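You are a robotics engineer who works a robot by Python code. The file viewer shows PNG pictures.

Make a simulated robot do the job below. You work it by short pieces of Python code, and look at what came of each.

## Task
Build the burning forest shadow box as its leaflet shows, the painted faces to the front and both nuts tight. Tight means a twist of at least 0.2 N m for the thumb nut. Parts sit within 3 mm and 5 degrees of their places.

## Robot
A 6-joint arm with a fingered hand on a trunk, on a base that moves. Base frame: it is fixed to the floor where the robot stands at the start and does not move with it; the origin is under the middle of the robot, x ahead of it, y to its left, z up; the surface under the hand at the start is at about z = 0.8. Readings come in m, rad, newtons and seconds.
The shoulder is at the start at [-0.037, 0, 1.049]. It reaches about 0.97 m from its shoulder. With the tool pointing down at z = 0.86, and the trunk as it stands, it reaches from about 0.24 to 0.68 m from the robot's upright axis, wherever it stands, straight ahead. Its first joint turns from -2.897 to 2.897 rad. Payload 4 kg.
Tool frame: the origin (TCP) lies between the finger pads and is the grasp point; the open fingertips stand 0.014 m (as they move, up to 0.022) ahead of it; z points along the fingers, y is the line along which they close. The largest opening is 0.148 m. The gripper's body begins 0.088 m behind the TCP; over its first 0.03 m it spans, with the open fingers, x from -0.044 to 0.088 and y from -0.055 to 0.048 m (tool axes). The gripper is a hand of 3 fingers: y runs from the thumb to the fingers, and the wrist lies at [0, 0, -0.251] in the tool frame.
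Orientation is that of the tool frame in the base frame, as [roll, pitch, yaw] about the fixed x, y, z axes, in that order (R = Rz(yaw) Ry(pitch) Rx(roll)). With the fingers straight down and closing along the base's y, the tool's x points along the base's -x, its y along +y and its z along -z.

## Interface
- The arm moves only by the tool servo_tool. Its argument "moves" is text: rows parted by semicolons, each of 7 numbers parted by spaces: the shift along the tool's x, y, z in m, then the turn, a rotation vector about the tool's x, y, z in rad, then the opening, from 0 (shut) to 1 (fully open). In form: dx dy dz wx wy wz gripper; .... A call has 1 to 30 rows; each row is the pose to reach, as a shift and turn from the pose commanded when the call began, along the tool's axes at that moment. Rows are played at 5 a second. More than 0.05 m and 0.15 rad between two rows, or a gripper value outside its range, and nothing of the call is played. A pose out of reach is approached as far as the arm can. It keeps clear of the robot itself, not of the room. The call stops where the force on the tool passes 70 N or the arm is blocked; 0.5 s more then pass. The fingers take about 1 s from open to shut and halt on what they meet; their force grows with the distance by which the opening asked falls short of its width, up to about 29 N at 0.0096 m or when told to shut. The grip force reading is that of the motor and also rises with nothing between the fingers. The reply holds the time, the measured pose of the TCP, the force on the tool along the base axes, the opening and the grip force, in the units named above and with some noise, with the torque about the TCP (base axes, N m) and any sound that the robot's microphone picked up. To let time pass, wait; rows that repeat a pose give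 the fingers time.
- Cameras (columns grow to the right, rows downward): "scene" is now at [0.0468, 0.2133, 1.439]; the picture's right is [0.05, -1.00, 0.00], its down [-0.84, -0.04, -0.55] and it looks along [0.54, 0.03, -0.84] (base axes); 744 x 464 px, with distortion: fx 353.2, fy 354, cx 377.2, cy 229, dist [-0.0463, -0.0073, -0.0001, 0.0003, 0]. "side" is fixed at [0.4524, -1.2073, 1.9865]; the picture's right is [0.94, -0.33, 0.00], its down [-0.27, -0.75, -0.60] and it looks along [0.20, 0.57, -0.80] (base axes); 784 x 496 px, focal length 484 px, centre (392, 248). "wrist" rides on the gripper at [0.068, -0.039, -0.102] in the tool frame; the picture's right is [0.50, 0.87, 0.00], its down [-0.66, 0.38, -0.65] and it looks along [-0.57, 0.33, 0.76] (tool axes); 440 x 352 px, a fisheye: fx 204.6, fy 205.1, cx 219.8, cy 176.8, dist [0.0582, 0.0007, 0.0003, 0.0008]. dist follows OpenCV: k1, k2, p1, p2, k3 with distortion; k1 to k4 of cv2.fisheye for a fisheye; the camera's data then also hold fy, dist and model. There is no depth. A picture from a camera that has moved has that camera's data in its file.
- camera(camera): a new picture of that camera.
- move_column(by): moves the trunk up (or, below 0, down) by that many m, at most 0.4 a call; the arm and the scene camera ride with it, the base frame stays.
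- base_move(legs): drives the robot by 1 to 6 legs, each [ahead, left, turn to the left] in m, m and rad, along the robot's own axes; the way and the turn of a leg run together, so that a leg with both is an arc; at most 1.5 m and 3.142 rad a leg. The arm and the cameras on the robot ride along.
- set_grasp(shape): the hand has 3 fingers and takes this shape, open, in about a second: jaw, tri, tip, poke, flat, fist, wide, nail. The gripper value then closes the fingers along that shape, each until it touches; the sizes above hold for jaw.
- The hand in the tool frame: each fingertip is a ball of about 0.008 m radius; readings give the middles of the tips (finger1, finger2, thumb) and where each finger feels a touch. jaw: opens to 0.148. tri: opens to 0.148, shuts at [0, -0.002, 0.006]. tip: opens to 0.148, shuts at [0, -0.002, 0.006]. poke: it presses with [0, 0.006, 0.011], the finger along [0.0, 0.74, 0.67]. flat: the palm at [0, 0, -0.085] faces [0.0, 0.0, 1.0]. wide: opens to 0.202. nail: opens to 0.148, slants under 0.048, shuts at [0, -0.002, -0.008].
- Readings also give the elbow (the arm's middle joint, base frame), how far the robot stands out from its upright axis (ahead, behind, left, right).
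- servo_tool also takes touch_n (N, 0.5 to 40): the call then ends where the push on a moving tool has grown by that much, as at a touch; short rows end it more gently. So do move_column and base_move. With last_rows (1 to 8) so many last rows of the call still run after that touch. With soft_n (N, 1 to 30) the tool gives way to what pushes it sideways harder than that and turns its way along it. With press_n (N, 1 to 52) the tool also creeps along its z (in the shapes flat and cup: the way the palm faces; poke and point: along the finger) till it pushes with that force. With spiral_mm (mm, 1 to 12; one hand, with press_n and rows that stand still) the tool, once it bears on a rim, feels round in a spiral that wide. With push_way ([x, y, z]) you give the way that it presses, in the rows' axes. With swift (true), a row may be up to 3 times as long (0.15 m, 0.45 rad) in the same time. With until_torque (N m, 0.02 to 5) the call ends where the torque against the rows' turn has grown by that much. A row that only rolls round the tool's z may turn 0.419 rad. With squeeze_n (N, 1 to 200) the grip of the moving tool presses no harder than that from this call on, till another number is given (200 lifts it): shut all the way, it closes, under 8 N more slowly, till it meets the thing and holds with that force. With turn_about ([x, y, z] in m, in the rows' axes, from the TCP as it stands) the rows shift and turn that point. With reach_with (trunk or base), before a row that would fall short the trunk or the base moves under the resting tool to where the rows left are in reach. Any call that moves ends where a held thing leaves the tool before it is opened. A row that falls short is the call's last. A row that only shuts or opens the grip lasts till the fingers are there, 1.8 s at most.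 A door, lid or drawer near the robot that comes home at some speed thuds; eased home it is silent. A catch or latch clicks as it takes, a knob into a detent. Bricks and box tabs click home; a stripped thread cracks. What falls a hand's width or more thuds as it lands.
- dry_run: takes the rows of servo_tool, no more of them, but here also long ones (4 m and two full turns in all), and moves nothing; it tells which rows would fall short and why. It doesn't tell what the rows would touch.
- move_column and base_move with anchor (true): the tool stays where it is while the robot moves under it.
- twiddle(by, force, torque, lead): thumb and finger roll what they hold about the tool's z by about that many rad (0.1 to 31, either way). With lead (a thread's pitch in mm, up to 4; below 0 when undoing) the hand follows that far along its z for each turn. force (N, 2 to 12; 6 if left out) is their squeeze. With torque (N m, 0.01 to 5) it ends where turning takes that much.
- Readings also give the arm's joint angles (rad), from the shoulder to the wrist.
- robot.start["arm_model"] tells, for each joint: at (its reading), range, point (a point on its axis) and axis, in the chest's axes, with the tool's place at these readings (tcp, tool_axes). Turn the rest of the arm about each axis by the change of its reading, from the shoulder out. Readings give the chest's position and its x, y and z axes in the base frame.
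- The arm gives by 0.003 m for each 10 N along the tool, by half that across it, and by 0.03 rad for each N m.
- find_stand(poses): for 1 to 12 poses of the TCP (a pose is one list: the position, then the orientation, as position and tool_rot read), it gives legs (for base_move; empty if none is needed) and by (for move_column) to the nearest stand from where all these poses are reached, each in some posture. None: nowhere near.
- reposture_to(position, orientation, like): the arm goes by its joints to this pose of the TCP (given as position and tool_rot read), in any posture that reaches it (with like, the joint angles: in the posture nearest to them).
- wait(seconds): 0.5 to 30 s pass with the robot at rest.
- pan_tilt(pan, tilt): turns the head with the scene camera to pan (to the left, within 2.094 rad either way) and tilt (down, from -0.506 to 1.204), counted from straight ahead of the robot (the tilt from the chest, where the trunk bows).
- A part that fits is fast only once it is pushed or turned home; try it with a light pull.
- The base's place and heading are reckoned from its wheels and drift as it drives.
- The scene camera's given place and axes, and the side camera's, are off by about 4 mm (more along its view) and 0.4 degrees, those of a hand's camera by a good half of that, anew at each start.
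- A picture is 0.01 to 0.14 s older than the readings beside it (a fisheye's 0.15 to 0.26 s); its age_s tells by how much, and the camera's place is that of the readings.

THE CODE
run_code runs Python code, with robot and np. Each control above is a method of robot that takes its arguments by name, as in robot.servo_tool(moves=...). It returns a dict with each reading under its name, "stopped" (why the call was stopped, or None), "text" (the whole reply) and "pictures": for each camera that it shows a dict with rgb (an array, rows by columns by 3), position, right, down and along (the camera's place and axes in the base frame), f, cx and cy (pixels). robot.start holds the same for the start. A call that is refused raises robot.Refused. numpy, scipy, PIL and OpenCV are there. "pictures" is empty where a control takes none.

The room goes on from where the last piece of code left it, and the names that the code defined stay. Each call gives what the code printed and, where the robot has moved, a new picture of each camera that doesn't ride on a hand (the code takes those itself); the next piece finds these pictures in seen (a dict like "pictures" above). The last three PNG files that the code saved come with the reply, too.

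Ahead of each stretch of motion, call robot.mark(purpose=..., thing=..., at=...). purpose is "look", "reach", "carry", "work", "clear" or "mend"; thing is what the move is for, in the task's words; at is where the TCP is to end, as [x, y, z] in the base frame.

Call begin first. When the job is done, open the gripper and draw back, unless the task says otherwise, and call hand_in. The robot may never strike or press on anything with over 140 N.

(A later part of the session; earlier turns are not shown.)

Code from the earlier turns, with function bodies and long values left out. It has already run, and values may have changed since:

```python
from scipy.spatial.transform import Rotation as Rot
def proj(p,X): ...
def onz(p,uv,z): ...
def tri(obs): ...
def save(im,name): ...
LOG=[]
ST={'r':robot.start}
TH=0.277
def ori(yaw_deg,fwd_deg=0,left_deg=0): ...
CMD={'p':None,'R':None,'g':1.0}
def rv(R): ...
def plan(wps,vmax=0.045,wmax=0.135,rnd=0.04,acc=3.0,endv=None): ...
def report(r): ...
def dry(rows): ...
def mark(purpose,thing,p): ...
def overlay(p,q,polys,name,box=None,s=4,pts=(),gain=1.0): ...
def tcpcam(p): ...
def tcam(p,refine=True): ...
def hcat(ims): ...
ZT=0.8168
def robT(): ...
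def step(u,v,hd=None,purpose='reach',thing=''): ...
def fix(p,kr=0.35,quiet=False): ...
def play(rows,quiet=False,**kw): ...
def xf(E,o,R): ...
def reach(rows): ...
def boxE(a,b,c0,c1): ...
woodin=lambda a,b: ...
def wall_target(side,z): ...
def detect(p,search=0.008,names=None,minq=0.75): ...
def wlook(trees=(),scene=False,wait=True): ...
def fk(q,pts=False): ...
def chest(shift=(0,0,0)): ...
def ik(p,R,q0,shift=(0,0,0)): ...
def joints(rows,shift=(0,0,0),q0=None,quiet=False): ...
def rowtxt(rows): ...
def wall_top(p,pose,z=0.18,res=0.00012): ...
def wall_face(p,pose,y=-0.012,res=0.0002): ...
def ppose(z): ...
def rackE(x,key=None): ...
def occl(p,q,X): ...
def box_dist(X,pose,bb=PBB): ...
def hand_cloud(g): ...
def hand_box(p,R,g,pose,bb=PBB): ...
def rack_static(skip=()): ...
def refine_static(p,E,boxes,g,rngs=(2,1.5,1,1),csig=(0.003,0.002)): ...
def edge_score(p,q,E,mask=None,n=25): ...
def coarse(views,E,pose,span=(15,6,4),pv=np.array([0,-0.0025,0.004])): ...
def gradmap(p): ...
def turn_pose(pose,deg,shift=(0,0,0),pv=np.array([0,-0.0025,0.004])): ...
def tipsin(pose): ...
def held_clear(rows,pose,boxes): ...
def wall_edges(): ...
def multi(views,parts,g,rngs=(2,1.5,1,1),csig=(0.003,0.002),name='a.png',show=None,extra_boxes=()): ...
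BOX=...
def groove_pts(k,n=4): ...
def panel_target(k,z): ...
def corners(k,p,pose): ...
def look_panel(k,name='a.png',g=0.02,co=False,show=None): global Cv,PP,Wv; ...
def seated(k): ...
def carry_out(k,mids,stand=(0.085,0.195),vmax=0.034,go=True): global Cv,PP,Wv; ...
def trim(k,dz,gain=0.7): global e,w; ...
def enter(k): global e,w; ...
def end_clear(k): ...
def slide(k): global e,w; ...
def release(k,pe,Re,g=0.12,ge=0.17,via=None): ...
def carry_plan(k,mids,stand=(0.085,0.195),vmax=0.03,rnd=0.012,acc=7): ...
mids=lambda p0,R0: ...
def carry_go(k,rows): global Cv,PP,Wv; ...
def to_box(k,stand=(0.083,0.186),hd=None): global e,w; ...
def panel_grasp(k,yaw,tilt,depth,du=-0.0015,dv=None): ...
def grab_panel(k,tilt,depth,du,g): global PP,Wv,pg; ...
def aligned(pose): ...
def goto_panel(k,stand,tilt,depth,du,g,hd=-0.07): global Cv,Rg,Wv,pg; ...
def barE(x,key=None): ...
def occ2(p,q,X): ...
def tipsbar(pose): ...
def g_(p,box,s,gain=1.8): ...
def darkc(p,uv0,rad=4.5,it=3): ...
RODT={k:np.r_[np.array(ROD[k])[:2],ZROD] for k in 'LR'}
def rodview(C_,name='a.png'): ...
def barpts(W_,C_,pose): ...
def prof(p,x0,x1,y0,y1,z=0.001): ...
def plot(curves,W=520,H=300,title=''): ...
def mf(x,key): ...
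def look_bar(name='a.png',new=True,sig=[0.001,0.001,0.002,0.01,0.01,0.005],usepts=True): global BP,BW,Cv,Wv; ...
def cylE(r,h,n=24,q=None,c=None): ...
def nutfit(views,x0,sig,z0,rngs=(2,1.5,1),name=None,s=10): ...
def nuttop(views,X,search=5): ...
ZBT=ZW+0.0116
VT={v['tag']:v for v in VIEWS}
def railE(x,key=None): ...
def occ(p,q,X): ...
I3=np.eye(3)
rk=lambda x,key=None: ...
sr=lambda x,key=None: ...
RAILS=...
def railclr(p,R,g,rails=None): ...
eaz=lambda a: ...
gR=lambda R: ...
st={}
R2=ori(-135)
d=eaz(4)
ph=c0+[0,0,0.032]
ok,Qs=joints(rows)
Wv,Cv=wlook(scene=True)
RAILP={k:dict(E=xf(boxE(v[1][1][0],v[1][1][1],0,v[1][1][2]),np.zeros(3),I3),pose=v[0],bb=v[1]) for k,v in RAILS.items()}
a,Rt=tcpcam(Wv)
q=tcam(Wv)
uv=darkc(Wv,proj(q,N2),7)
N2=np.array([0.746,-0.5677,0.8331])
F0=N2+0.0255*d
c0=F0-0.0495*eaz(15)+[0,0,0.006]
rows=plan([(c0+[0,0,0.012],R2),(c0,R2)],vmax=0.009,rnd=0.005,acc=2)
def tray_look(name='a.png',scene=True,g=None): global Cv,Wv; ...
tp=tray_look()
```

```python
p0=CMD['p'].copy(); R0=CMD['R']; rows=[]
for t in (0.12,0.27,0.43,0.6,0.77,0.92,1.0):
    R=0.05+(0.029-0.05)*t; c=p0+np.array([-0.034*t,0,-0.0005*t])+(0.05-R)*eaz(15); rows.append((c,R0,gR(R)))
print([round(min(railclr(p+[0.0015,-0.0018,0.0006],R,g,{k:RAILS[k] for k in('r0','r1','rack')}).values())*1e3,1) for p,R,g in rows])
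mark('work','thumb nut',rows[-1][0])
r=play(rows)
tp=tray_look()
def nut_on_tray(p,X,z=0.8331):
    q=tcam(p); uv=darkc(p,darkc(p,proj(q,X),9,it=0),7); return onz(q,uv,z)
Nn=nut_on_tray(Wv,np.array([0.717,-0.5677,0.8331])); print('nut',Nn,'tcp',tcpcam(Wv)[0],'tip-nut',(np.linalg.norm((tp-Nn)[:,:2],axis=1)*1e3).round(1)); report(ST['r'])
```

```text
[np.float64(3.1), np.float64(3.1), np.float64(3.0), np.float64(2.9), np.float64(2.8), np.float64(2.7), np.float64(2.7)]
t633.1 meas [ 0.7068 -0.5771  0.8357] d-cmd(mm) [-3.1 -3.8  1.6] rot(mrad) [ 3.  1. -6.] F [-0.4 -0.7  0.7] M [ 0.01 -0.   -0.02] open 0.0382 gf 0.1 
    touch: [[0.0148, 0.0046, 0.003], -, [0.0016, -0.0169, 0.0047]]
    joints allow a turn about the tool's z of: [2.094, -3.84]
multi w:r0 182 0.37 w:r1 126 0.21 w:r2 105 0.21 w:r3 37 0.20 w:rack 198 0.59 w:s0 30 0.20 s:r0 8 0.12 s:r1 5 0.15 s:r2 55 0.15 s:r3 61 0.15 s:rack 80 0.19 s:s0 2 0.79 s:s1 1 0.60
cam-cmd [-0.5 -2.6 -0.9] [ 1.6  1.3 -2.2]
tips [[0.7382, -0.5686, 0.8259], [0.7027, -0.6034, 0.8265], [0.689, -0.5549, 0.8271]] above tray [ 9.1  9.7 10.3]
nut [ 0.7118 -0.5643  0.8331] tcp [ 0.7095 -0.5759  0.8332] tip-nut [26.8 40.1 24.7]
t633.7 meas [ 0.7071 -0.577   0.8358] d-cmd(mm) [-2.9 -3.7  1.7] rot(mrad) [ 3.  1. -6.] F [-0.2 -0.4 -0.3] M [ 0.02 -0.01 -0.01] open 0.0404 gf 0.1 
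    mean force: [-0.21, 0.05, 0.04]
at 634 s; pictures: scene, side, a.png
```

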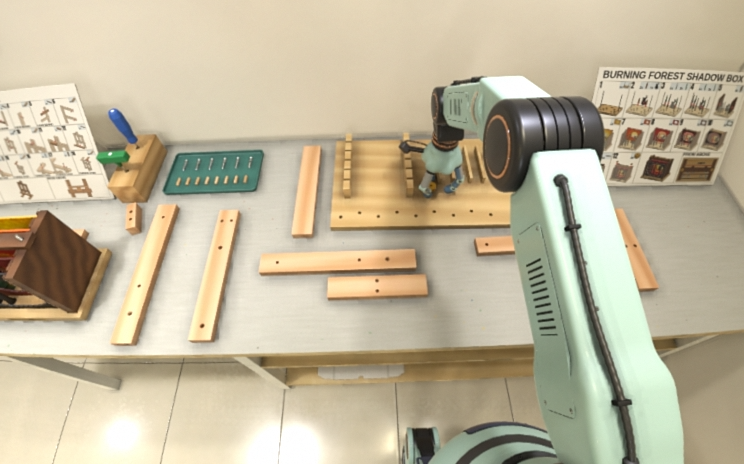

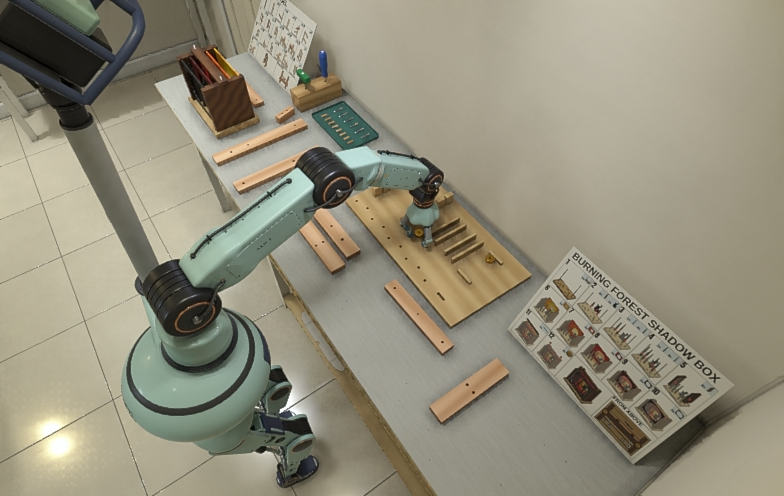

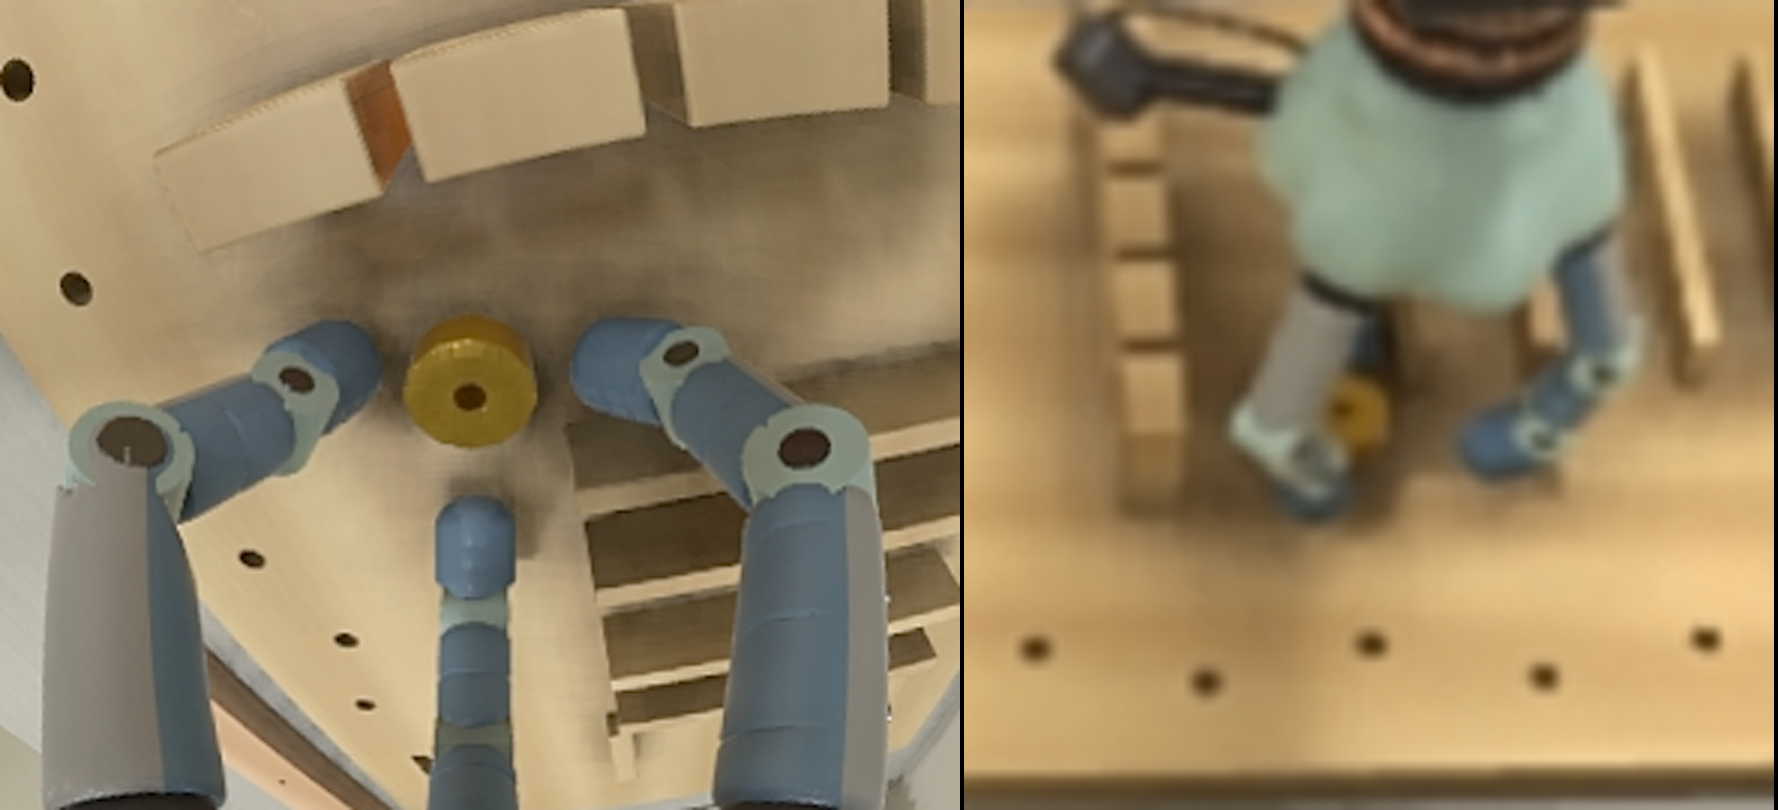

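```python
fix(Wv,kr=0.5)
pc=np.r_[Nn[:2],0.8345]; print(railclr(pc,R2,0.28))
mark('reach','thumb nut',pc)
p0=CMD['p'].copy(); g0=CMD['g']
rows=[(p0+(pc-p0)*t,R2,g0) for t in(0.3,0.75,1.0)]
r=play(rows)
tp=tray_look(); Nn=nut_on_tray(Wv,Nn); print('nut',Nn,'tcp',tcpcam(Wv)[0],'tip-nut',(np.linalg.norm((tp-Nn)[:,:2],axis=1)*1e3).round(1))
e=Nn-tcpcam(Wv)[0]
if np.linalg.norm(e[:2])<0.002 and abs(tcpcam(Wv)[0][2]-0.8345)<0.0015:
    r=play([(CMD['p']+np.r_[e[:2]*0.7,0],CMD['R'],0)],squeeze_n=6); tp=tray_look('b.png'); report(ST['r']); print(ST['r']['fingertips'])
```

```text
cam-cmd [-0.5 -2.6 -0.9] [ 1.6  1.3 -2.2] tcp [ 0.7095 -0.5759  0.8332]
{'r0': np.float64(0.01375681744245099), 'r1': np.float64(0.022222572325164912), 'r2': np.float64(0.05578487684684052), 'r3': np.float64(0.08645139580936535), 'rack': np.float64(0.0078107842120857755), 's0': np.float64(0.12281298060377573), 's1': np.float64(0.18457379728263526), 'tray': np.float64(0.0025000373351261596)}
t634.8 meas [ 0.7103 -0.5672  0.836 ] d-cmd(mm) [-1.5 -2.8  1.5] rot(mrad) [ 3.  1. -6.] F [0.4 0.1 0.3] M [-0.   -0.01 -0.02] open 0.0411 gf 0.0 
    joints allow a turn about the tool's z of: [2.094, -3.84]
multi w:r0 181 0.30 w:r1 108 0.16 w:r2 67 0.26 w:r3 25 0.20 w:rack 471 0.32 w:s0 26 0.32 s:r0 9 0.09 s:r2 69 0.10 s:r3 44 0.38 s:rack 80 0.23 s:s1 3 0.35
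cam-cmd [ 0.8  0.1 -0.3] [ 0.6  0.1 -2.1]
tips [[0.7407, -0.557, 0.8288], [0.7059, -0.5918, 0.8276], [0.6921, -0.5433, 0.8281]] above tray [12.  10.8 11.3]
nut [ 0.7117 -0.564   0.8331] tcp [ 0.7126 -0.5643  0.8342] tip-nut [29.8 28.4 28.5]
t636.7 meas [ 0.7112 -0.5659  0.8374] d-cmd(mm) [ 0.  -1.7  2.9] rot(mrad) [ 3.  1. -6.] F [-0.5 -0.4 -0.7] M [0.01 0.01 0.03] open 0.0212 gf 4.0 
    touch: [[0.012, 0.007, 0.006], [-0.0098, 0.0075, 0.0061], [0.0005, -0.0132, 0.0057]]
    joints allow a turn about the tool's z of: [2.094, -3.84]
multi w:r0 189 0.31 w:r1 117 0.19 w:r2 80 0.18 w:r3 36 0.22 w:rack 480 0.31 w:s0 26 0.28 w:s1 2 0.42 s:r0 4 0.06 s:r1 4 0.61 s:r2 70 0.12 s:r3 41 0.49 s:rack 80 0.22
cam-cmd [1.5 0.9 0.1] [ 1.6  0.6 -1.8]
tips [[0.7316, -0.5577, 0.8287], [0.7076, -0.5804, 0.8286], [0.6991, -0.5499, 0.8282]] above tray [11.9 11.8 11.4]
t637.2 meas [ 0.7113 -0.5659  0.8375] d-cmd(mm) [ 0.1 -1.7  3. ] rot(mrad) [ 3.  1. -6.] F [-0.4 -0.1  0.2] M [ 0.02  0.02 -0.01] open 0.0212 gf 4.1 
    mean force: [0.02, 0.07, 0.15]
    touch: [[0.0125, 0.0071, 0.0055], [-0.01, 0.0069, 0.0061], [0.0011, -0.0132, 0.006]]
[[0.0173, 0.0095, 0.0059], [-0.0157, 0.0086, 0.0059], [-0.0002, -0.019, 0.0064]]
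at 637 s; pictures: scene, side, a.png, b.png
```

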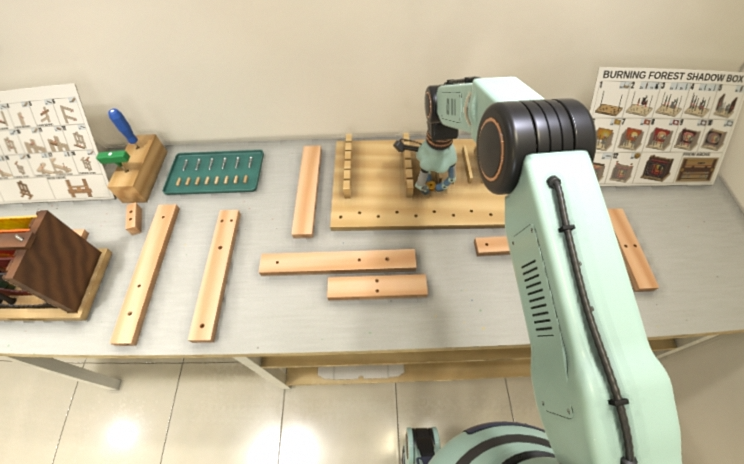

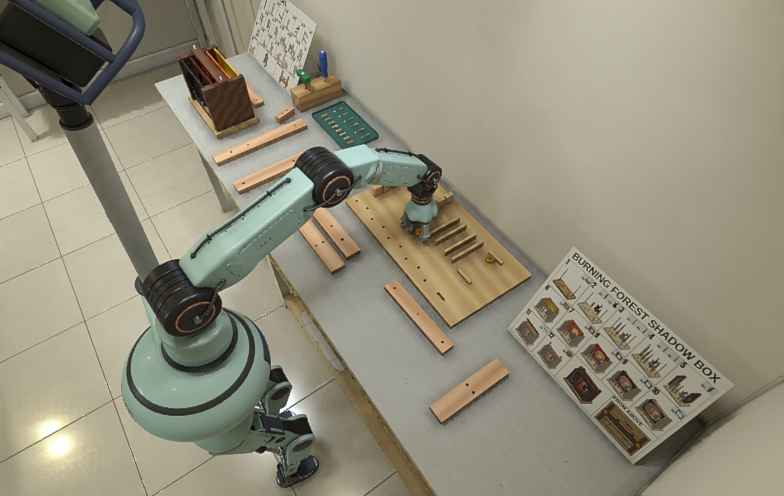

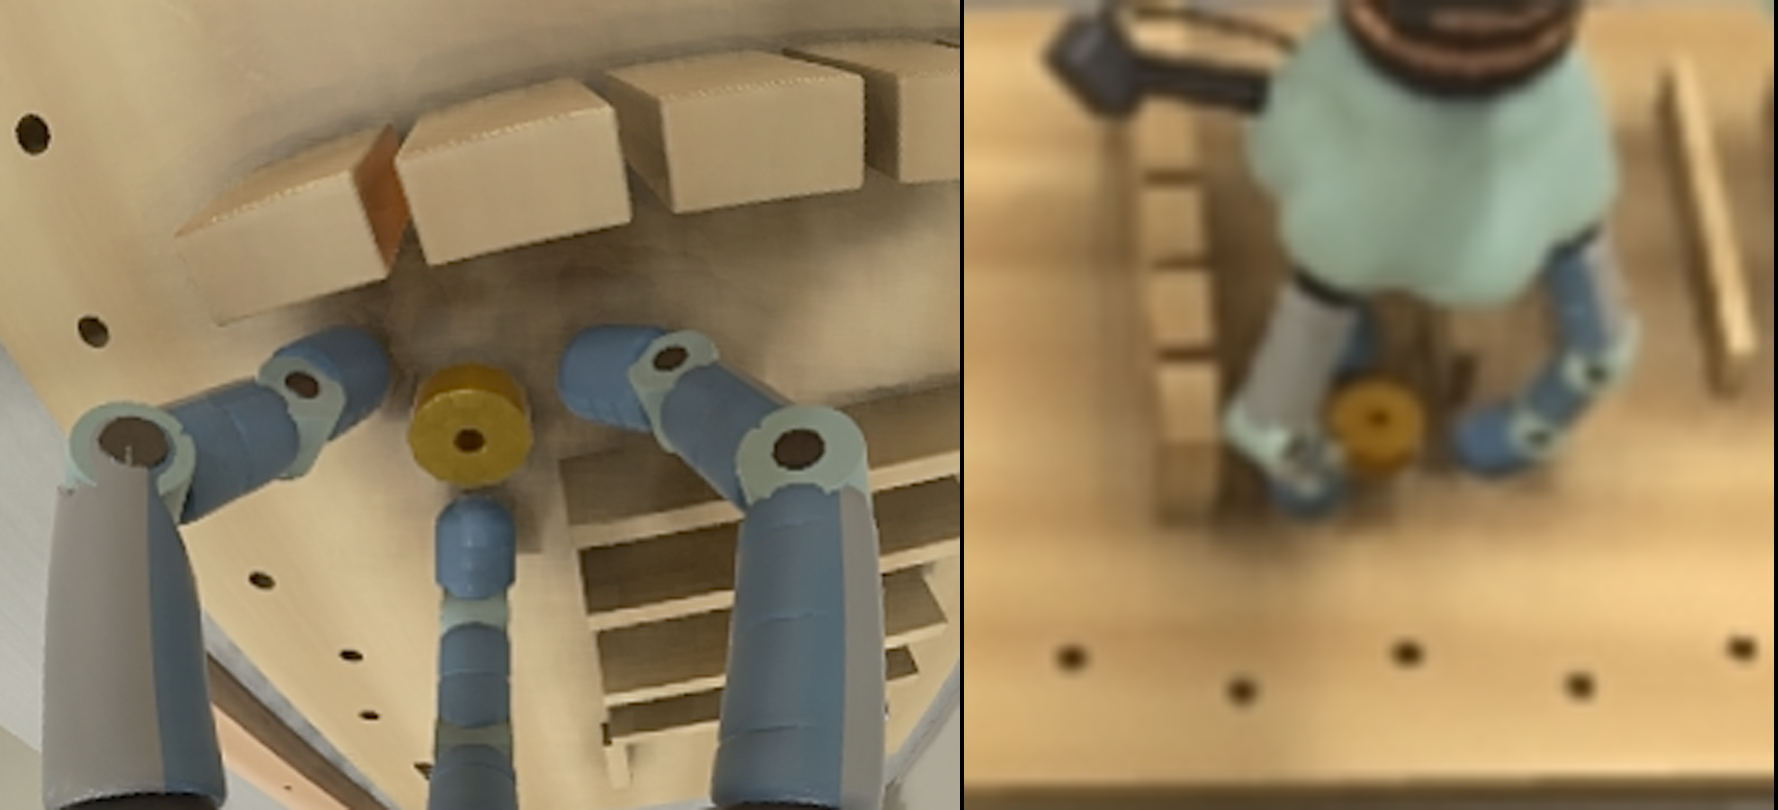

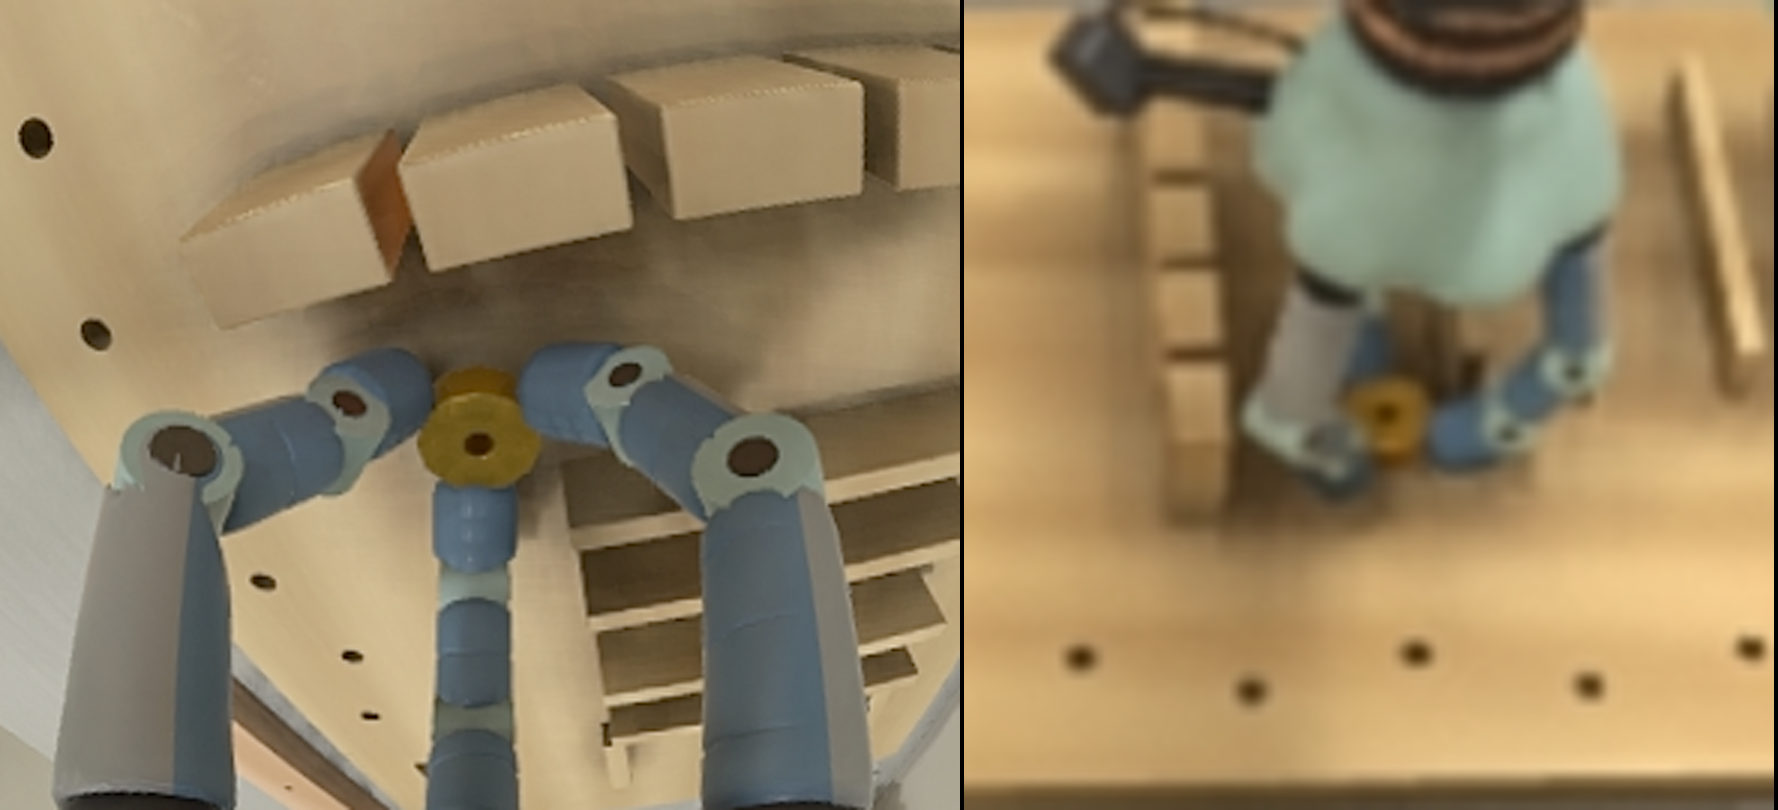

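```python
Wg=Wv
Nn=nut_on_tray(Wv,Nn); a,Rt=tcpcam(Wv); NP=((Nn-a)@Rt, Rt.T); print('nut top in tool',NP[0]*1e3,np.degrees(rv(NP[1]@np.diag([1,-1,-1]))))
uvN=darkc(Wv,proj(tcam(Wv),Nn),7); print(uvN)
fix(Wv,kr=0.5,quiet=True); p0=CMD['p'].copy(); R0=CMD['R']
pr,Rr=robT(); STR=np.array([0.082,0.08]); pend=np.r_[RODT['R'][:2]-STR+pr[:2],1.068]; RN=ori(-150)
rows=[(p0+[0,0,z],R0,0) for z in(0.004,0.012,0.024)]
sv=dict(CMD); CMD['p']=rows[-1][0]
rows+=plan([(p0+[-0.01,0,0.11],R0,0),(pend,RN,0)],vmax=0.042,rnd=0.06,acc=2.2); CMD.update(sv); ok,Qs=joints(rows); print(ok,len(rows))
mark('carry','thumb nut',pend)
r=play(rows)
Wv,Cv=wlook(scene=True); print(darkc(Wv,uvN,7),ST['r']['fingertips']); report(ST['r'])
u=proj(tcam(Cv),tcpcam(Wv)[0]).astype(int); save(hcat([g_(Wv,(170,115,270,215),8,1.4),g_(Cv,(u[0]-30,u[1]-30,u[0]+30,u[1]+30),13,1.0)]),'a.png')
```

```text
nut top in tool [-0.5827  1.5017  1.4711] [-0.1008 -0.0041 44.8969]
[219.0676 167.6044]
joints end [-0.51  0.2   0.    1.94 -0.06  0.92  1.51] margins [2.36 0.98 0.63 2.8  0.97 1.49] err 0.0000 max step 0.15
True 14
t640.5 meas [ 0.4534 -0.4534  1.0715] d-cmd(mm) [-2.4 -2.6  3.5] rot(mrad) [-4.  2.  4.] F [-0.3  0.7 -0.6] M [ 0.01 -0.   -0.01] open 0.0219 gf 4.2 
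    touch: [[0.0122, 0.0066, 0.0064], [-0.0097, 0.0067, 0.0059], [0.0011, -0.0129, 0.0064]]
    joints allow a turn about the tool's z of: [1.396, -4.538]
[219.0607 167.5844] [[0.0178, 0.0092, 0.0049], [-0.0157, 0.0086, 0.0059], [-0.0002, -0.019, 0.0064]]
t641.0 meas [ 0.4536 -0.4535  1.0714] d-cmd(mm) [-2.2 -2.6  3.4] rot(mrad) [-4.  2.  4.] F [-0.2 -0.7 -0.1] M [ 0.    0.01 -0.01] open 0.0224 gf 4.2 
    mean force: [0.07, -0.13, -0.2]
    touch: [[0.0116, 0.0066, 0.0045], [-0.0101, 0.0067, 0.0067], [0.0013, -0.0134, 0.0062]]
at 641 s; pictures: scene, side, a.png
```

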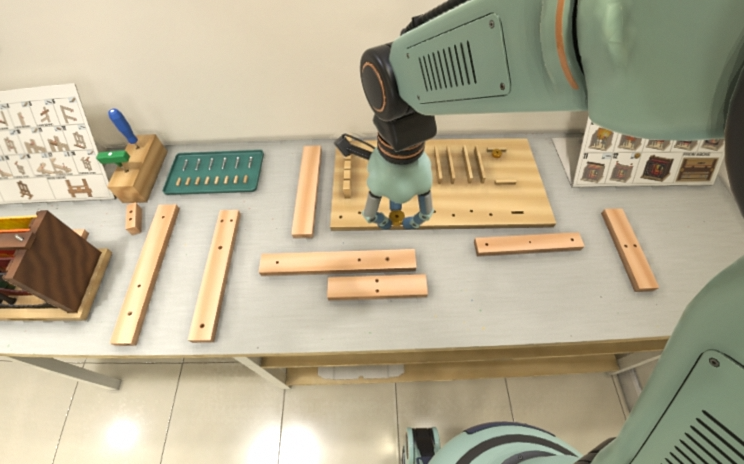

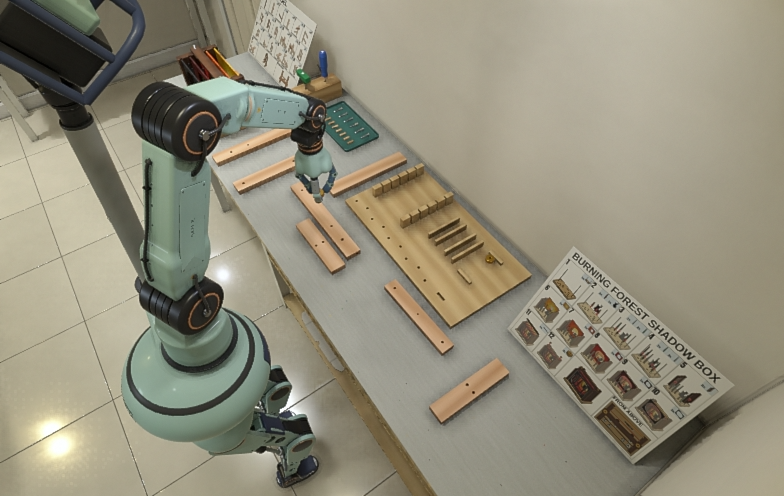

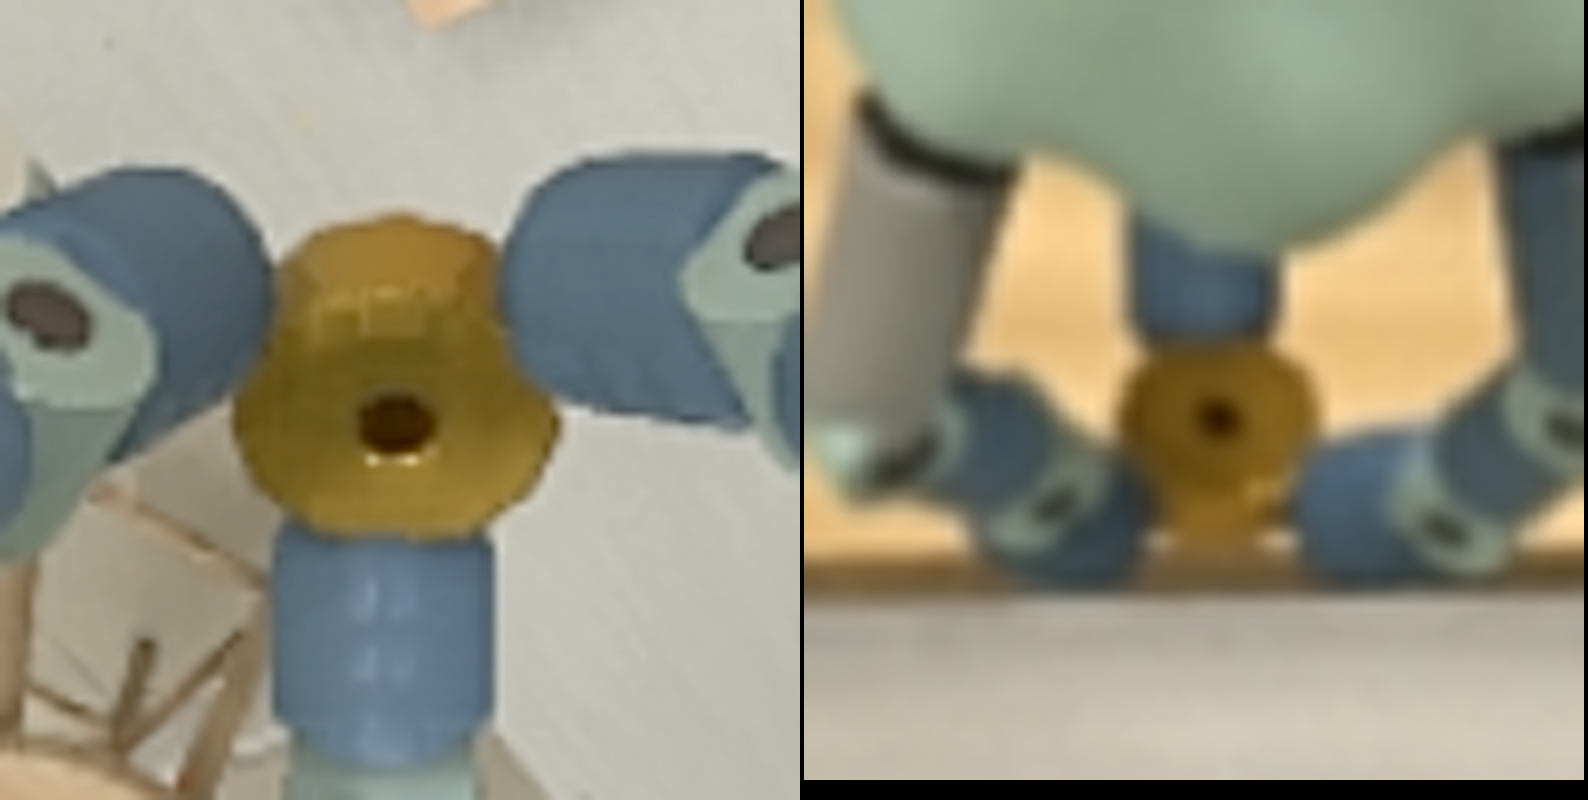

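```python
c=step(STR[0],STR[1],TH-0.06,'carry','thumb nut')
def box_look(k,name='a.png',new=True,g=0.15,held=True):
    global Wv,Cv,LOC
    if new: Wv,Cv=wlook(scene=True)
    a,Rt=tcpcam(Wv); eb=[(a,Rt,np.array([-0.014,-0.014,0]),np.array([0.014,0.014,0.019]))] if held else []
    LOC,wor=multi2([Wv,Cv],BOX,g,rngs=(3,2,1.5,1),show=[((0,0,440,352),2),((240,150,480,350),3)],name='b.png',extra_boxes=eb)
    a,Rt=tcpcam(Wv); print('tcp',a,'cam-cmd',((a-CMD['p'])*1000).round(1),(rv(Rt@CMD['R'].T)*1000).round(1))
    ims=[]; t=np.linspace(0,2*np.pi,24); circ=lambda X,r:X+np.c_[r*np.cos(t),r*np.sin(t),0*t]
    for p,hw,s in((Wv,55,7),(Cv,28,14)):
        q=tcam(p); u=proj(q,(RODT[k]+a)/2).astype(int); b=(max(u[0]-hw,0),max(u[1]-hw,0),u[0]+hw,u[1]+hw)
        pl=[circ(RODT[k],0.003),circ(np.r_[RODT[k][:2],ZBT],0.0035)]
        if held: pl+=[(circ(np.zeros(3),0.013)@NP[1].T+NP[0])@Rt.T+a]
        ims.append(overlay(p,q,pl,None,b,s,(),1.3))
    save(hcat(ims),name)
    if held:
        uw=darkc(Wv,uvN,7); Xn=a+Rt@NP[0]; us=darkc(Cv,proj(tcam(Cv),Xn),3.8); Y,res=tri([(tcam(Wv),uw),(tcam(Cv),us)])
        print('bore px',uw,'tri top',Y,'in tool',((Y-a)@Rt*1e3).round(1),[r_.tolist() for r_ in res],'model top',Xn)
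        B_=Xn+Rt@NP[1]@[0,0,-0.0163]; print('nut bottom - rod tip',((B_-RODT[k])*1e3).round(2),'by tri',((B_+Y-Xn-RODT[k])*1e3).round(2),'tilt',np.degrees((Rt@NP[1])[:2,2]).round(2)); return B_-RODT[k],Y-Xn
e,dy=box_look('R')
```

```text
drive [-0.036  0.704] 0.014 stopped None [0.078, 0.0861, 0.069] clock 647.2
stand 23 [-0.0049 -0.0243  0.1522] n 20 med 0.15 max 0.78 robot uv [0.0768 0.0534] hd -0.0558
t647.7 meas [0.4589 0.2341 1.0702] d-cmd(mm) [ 0.3 -0.9  2.2] rot(mrad) [-3.  0.  5.] F [ 0.6  0.9 -1.4] M [ 0.    0.01 -0.01] open 0.0213 gf 4.2 
    mean force: [0.21, -0.15, -0.21]
    touch: [[0.0121, 0.0071, 0.0061], [-0.011, 0.0073, 0.0063], [0.0012, -0.0137, 0.0048]]
multi w:wR 160 0.16 w:rods 6 0.77 w:yellow 61 0.11 w:orange 85 0.12 w:dred 146 0.08 w:black 182 0.05 w:bar 246 0.22 s:board 134 0.28 s:wL 128 0.13 s:wR 88 0.11 s:rods 8 0.16 s:yellow 83 0.18 s:orange 133 0.25 s:dred 151 0.22 s:black 154 0.18 s:bar 300 0.13
    wL [ 0.3 -0.5  0. ] [ 0.01  0.   -0.12]
    wR [-0.1 -0.2  0.1] [ 0.01 -0.   -0.02]
    yellow [ 0.4  0.  -0.4] [-0.    0.    0.17]
    orange [0.6 0.  0.1] [-0.    0.    0.06]
    red [ 0. -0. -0.] [ 0. -0. -0.]
    dred [ 0.4  0.  -0.2] [0.   0.   0.06]
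    black [ 0.5  0.  -0.2] [0.   0.   0.03]
    bar [ 0.4 -0.1 -0.1] [ 0.01 -0.02 -0.17]
tcp [0.4618 0.2356 1.0697] cam-cmd [3.2 0.7 1.7] [-3.4  2.6  4.3]
bore px [219.3755 167.1939] tri top [0.462  0.2334 1.0672] in tool [-1.   2.   2.6] [[0.03, 0.02], [-0.01, 0.01]] model top [0.4621 0.234  1.0683]
nut bottom - rod tip [ -5.15 -20.44  27.48] by tri [ -5.24 -21.04  26.37] tilt [0.14 0.29]
at 648 s; pictures: scene, side, b.png, a.png
```

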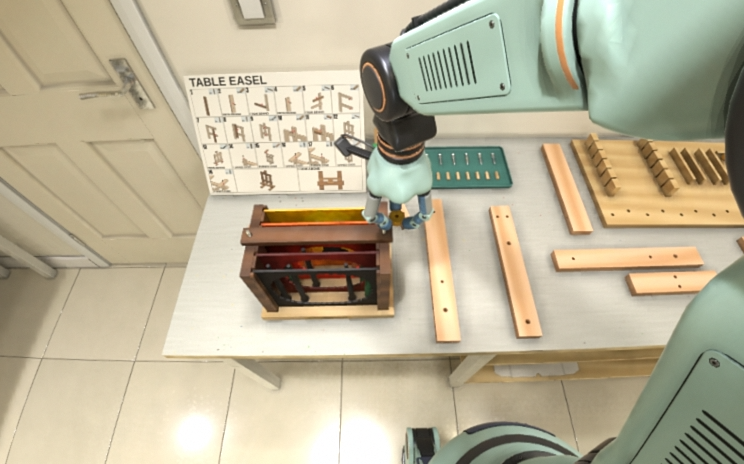

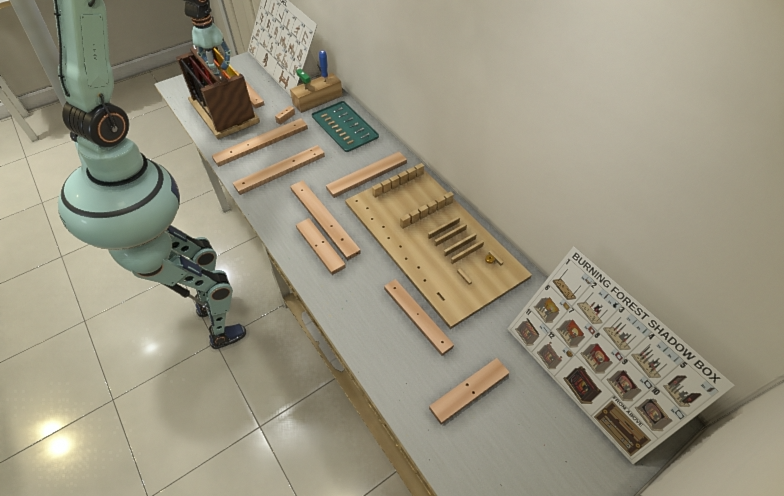

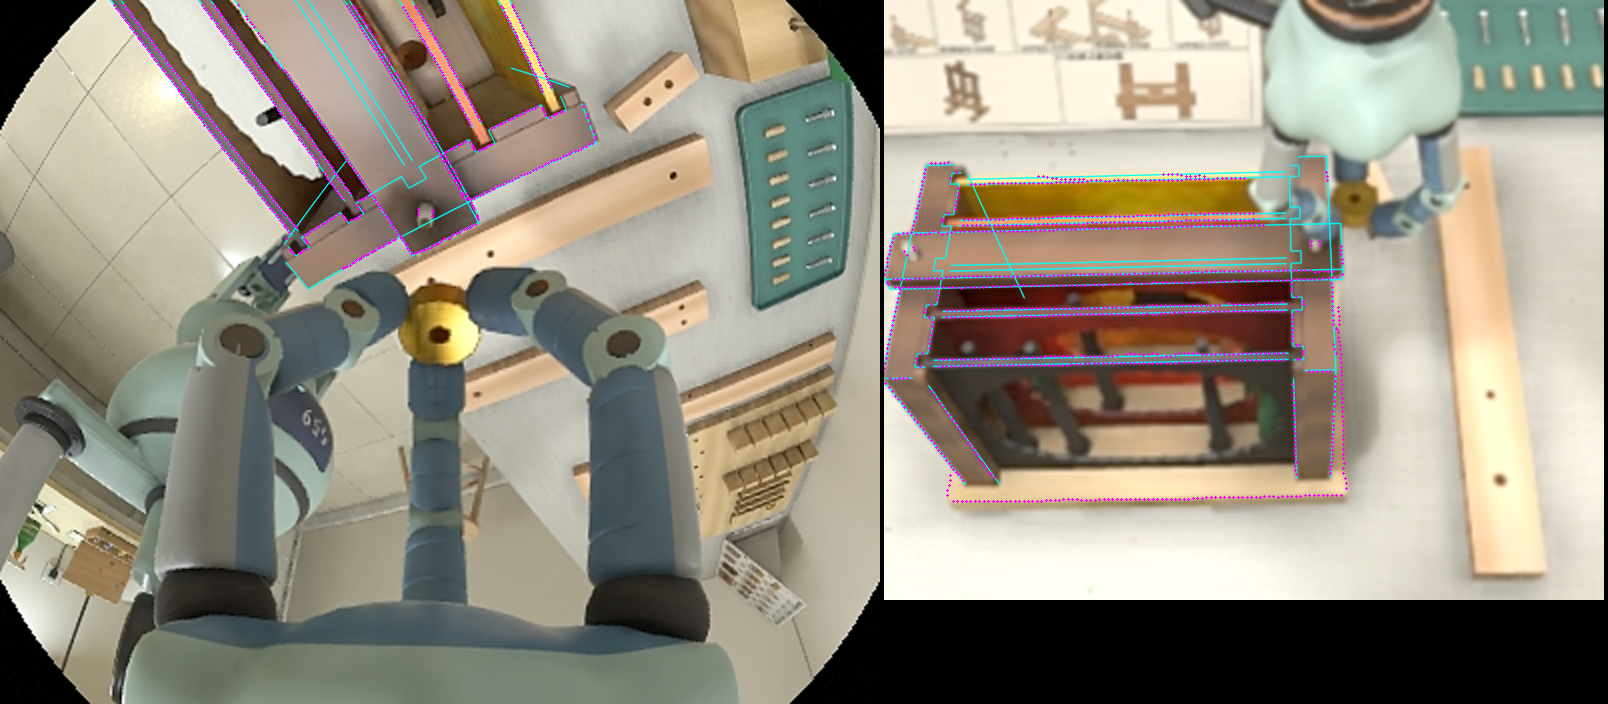

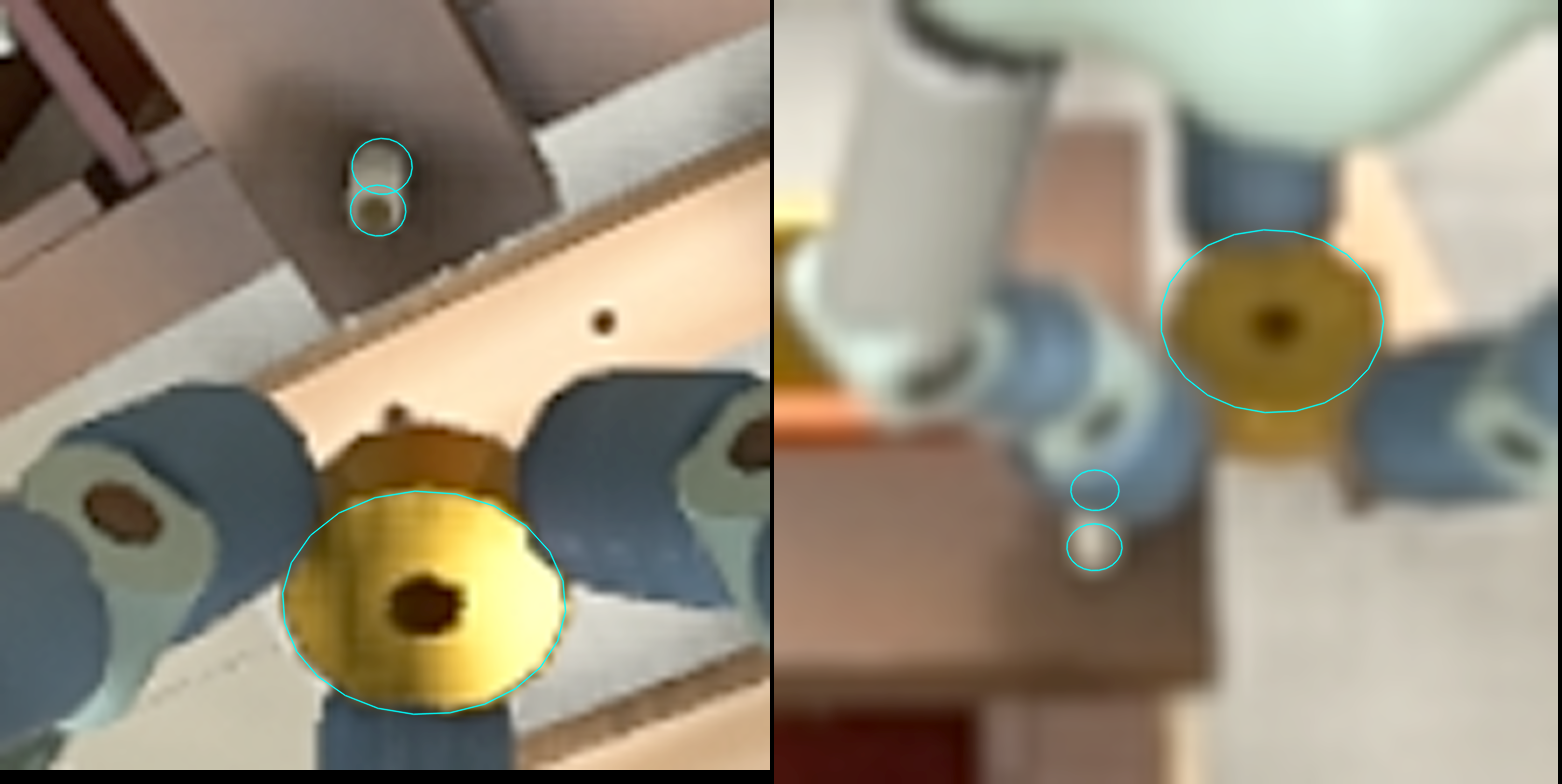

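```python
NP=(NP[0]+np.array([-0.0002,0.00025,0.0005]),NP[1])
def nut_target(k,h,Rt_yaw=None):
    "commanded pose for nut bottom h above rod tip, nut upright"
    a,Rt=tcpcam(Wv); n=Rt@NP[1][:,2]; dR=Rot.from_rotvec(np.cross(n,[0,0,1.0])).as_matrix()
    top=RODT[k]+[0,0,h+0.0163]; return CMD['p']+(top-dR@Rt@NP[0]-a),dR@CMD['R']
fix(Wv,kr=1.0)
pn,Rn=nut_target('R',0.004); mark('carry','thumb nut',pn)
rows=plan([(pn+[0,0,0.012],Rn,0),(pn,Rn,0)],vmax=0.010,rnd=0.006,acc=2)
r=play(rows); e,dy=box_look('R')
```

```text
cam-cmd [3.2 0.7 1.7] [-3.4  2.6  4.3] tcp [0.4618 0.2356 1.0697]
t649.7 meas [0.465  0.2535 1.0477] d-cmd(mm) [-2.  -2.8  0.9] rot(mrad) [ 3.  4. -1.] F [ 0.5 -0.1 -0.7] M [ 0.02 -0.01 -0.04] open 0.0213 gf 4.3 
    touch: [[0.0121, 0.0067, 0.0073], [-0.0096, 0.0078, 0.0062], [0.0001, -0.0135, 0.0059]]
    joints allow a turn about the tool's z of: [1.396, -4.538]
multi w:wR 117 0.21 w:yellow 107 0.15 w:orange 134 0.10 w:dred 200 0.06 w:black 200 0.05 w:bar 278 0.22 s:board 130 0.31 s:wL 128 0.15 s:wR 86 0.11 s:rods 4 0.12 s:yellow 74 0.19 s:orange 111 0.23 s:dred 151 0.22 s:black 154 0.17 s:bar 285 0.16
    wL [ 0.2 -0.8 -0. ] [ 0.01 -0.   -0.13]
    wR [ 0.5 -0.1  0. ] [ 0.01 -0.    0.01]
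    yellow [-0.  -0.  -0.4] [ 0.   -0.    0.11]
    orange [0.1 0.  0.2] [-0.    0.    0.02]
    red [-0.  0. -0.] [-0.  0. -0.]
    dred [ 0.2  0.  -0.1] [-0.    0.    0.03]
    black [ 0.3  0.  -0.1] [-0.    0.    0.01]
    bar [ 0.1 -0.3  0.1] [-0.04 -0.02 -0.22]
tcp [0.4674 0.2557 1.0471] cam-cmd [ 0.4 -0.7  0.3] [ 2.2  1.7 -0.2]
bore px [219.3541 167.4119] tri top [0.4678 0.2535 1.045 ] in tool [-0.8  2.1  2. ] [[0.33, 0.24], [-0.12, 0.1]] model top [0.4676 0.2538 1.0451]
nut bottom - rod tip [ 0.38 -0.62  4.29] by tri [ 0.54 -0.9   4.25] tilt [ 0.1  -0.13]
at 650 s; pictures: scene, side, b.png, a.png
```

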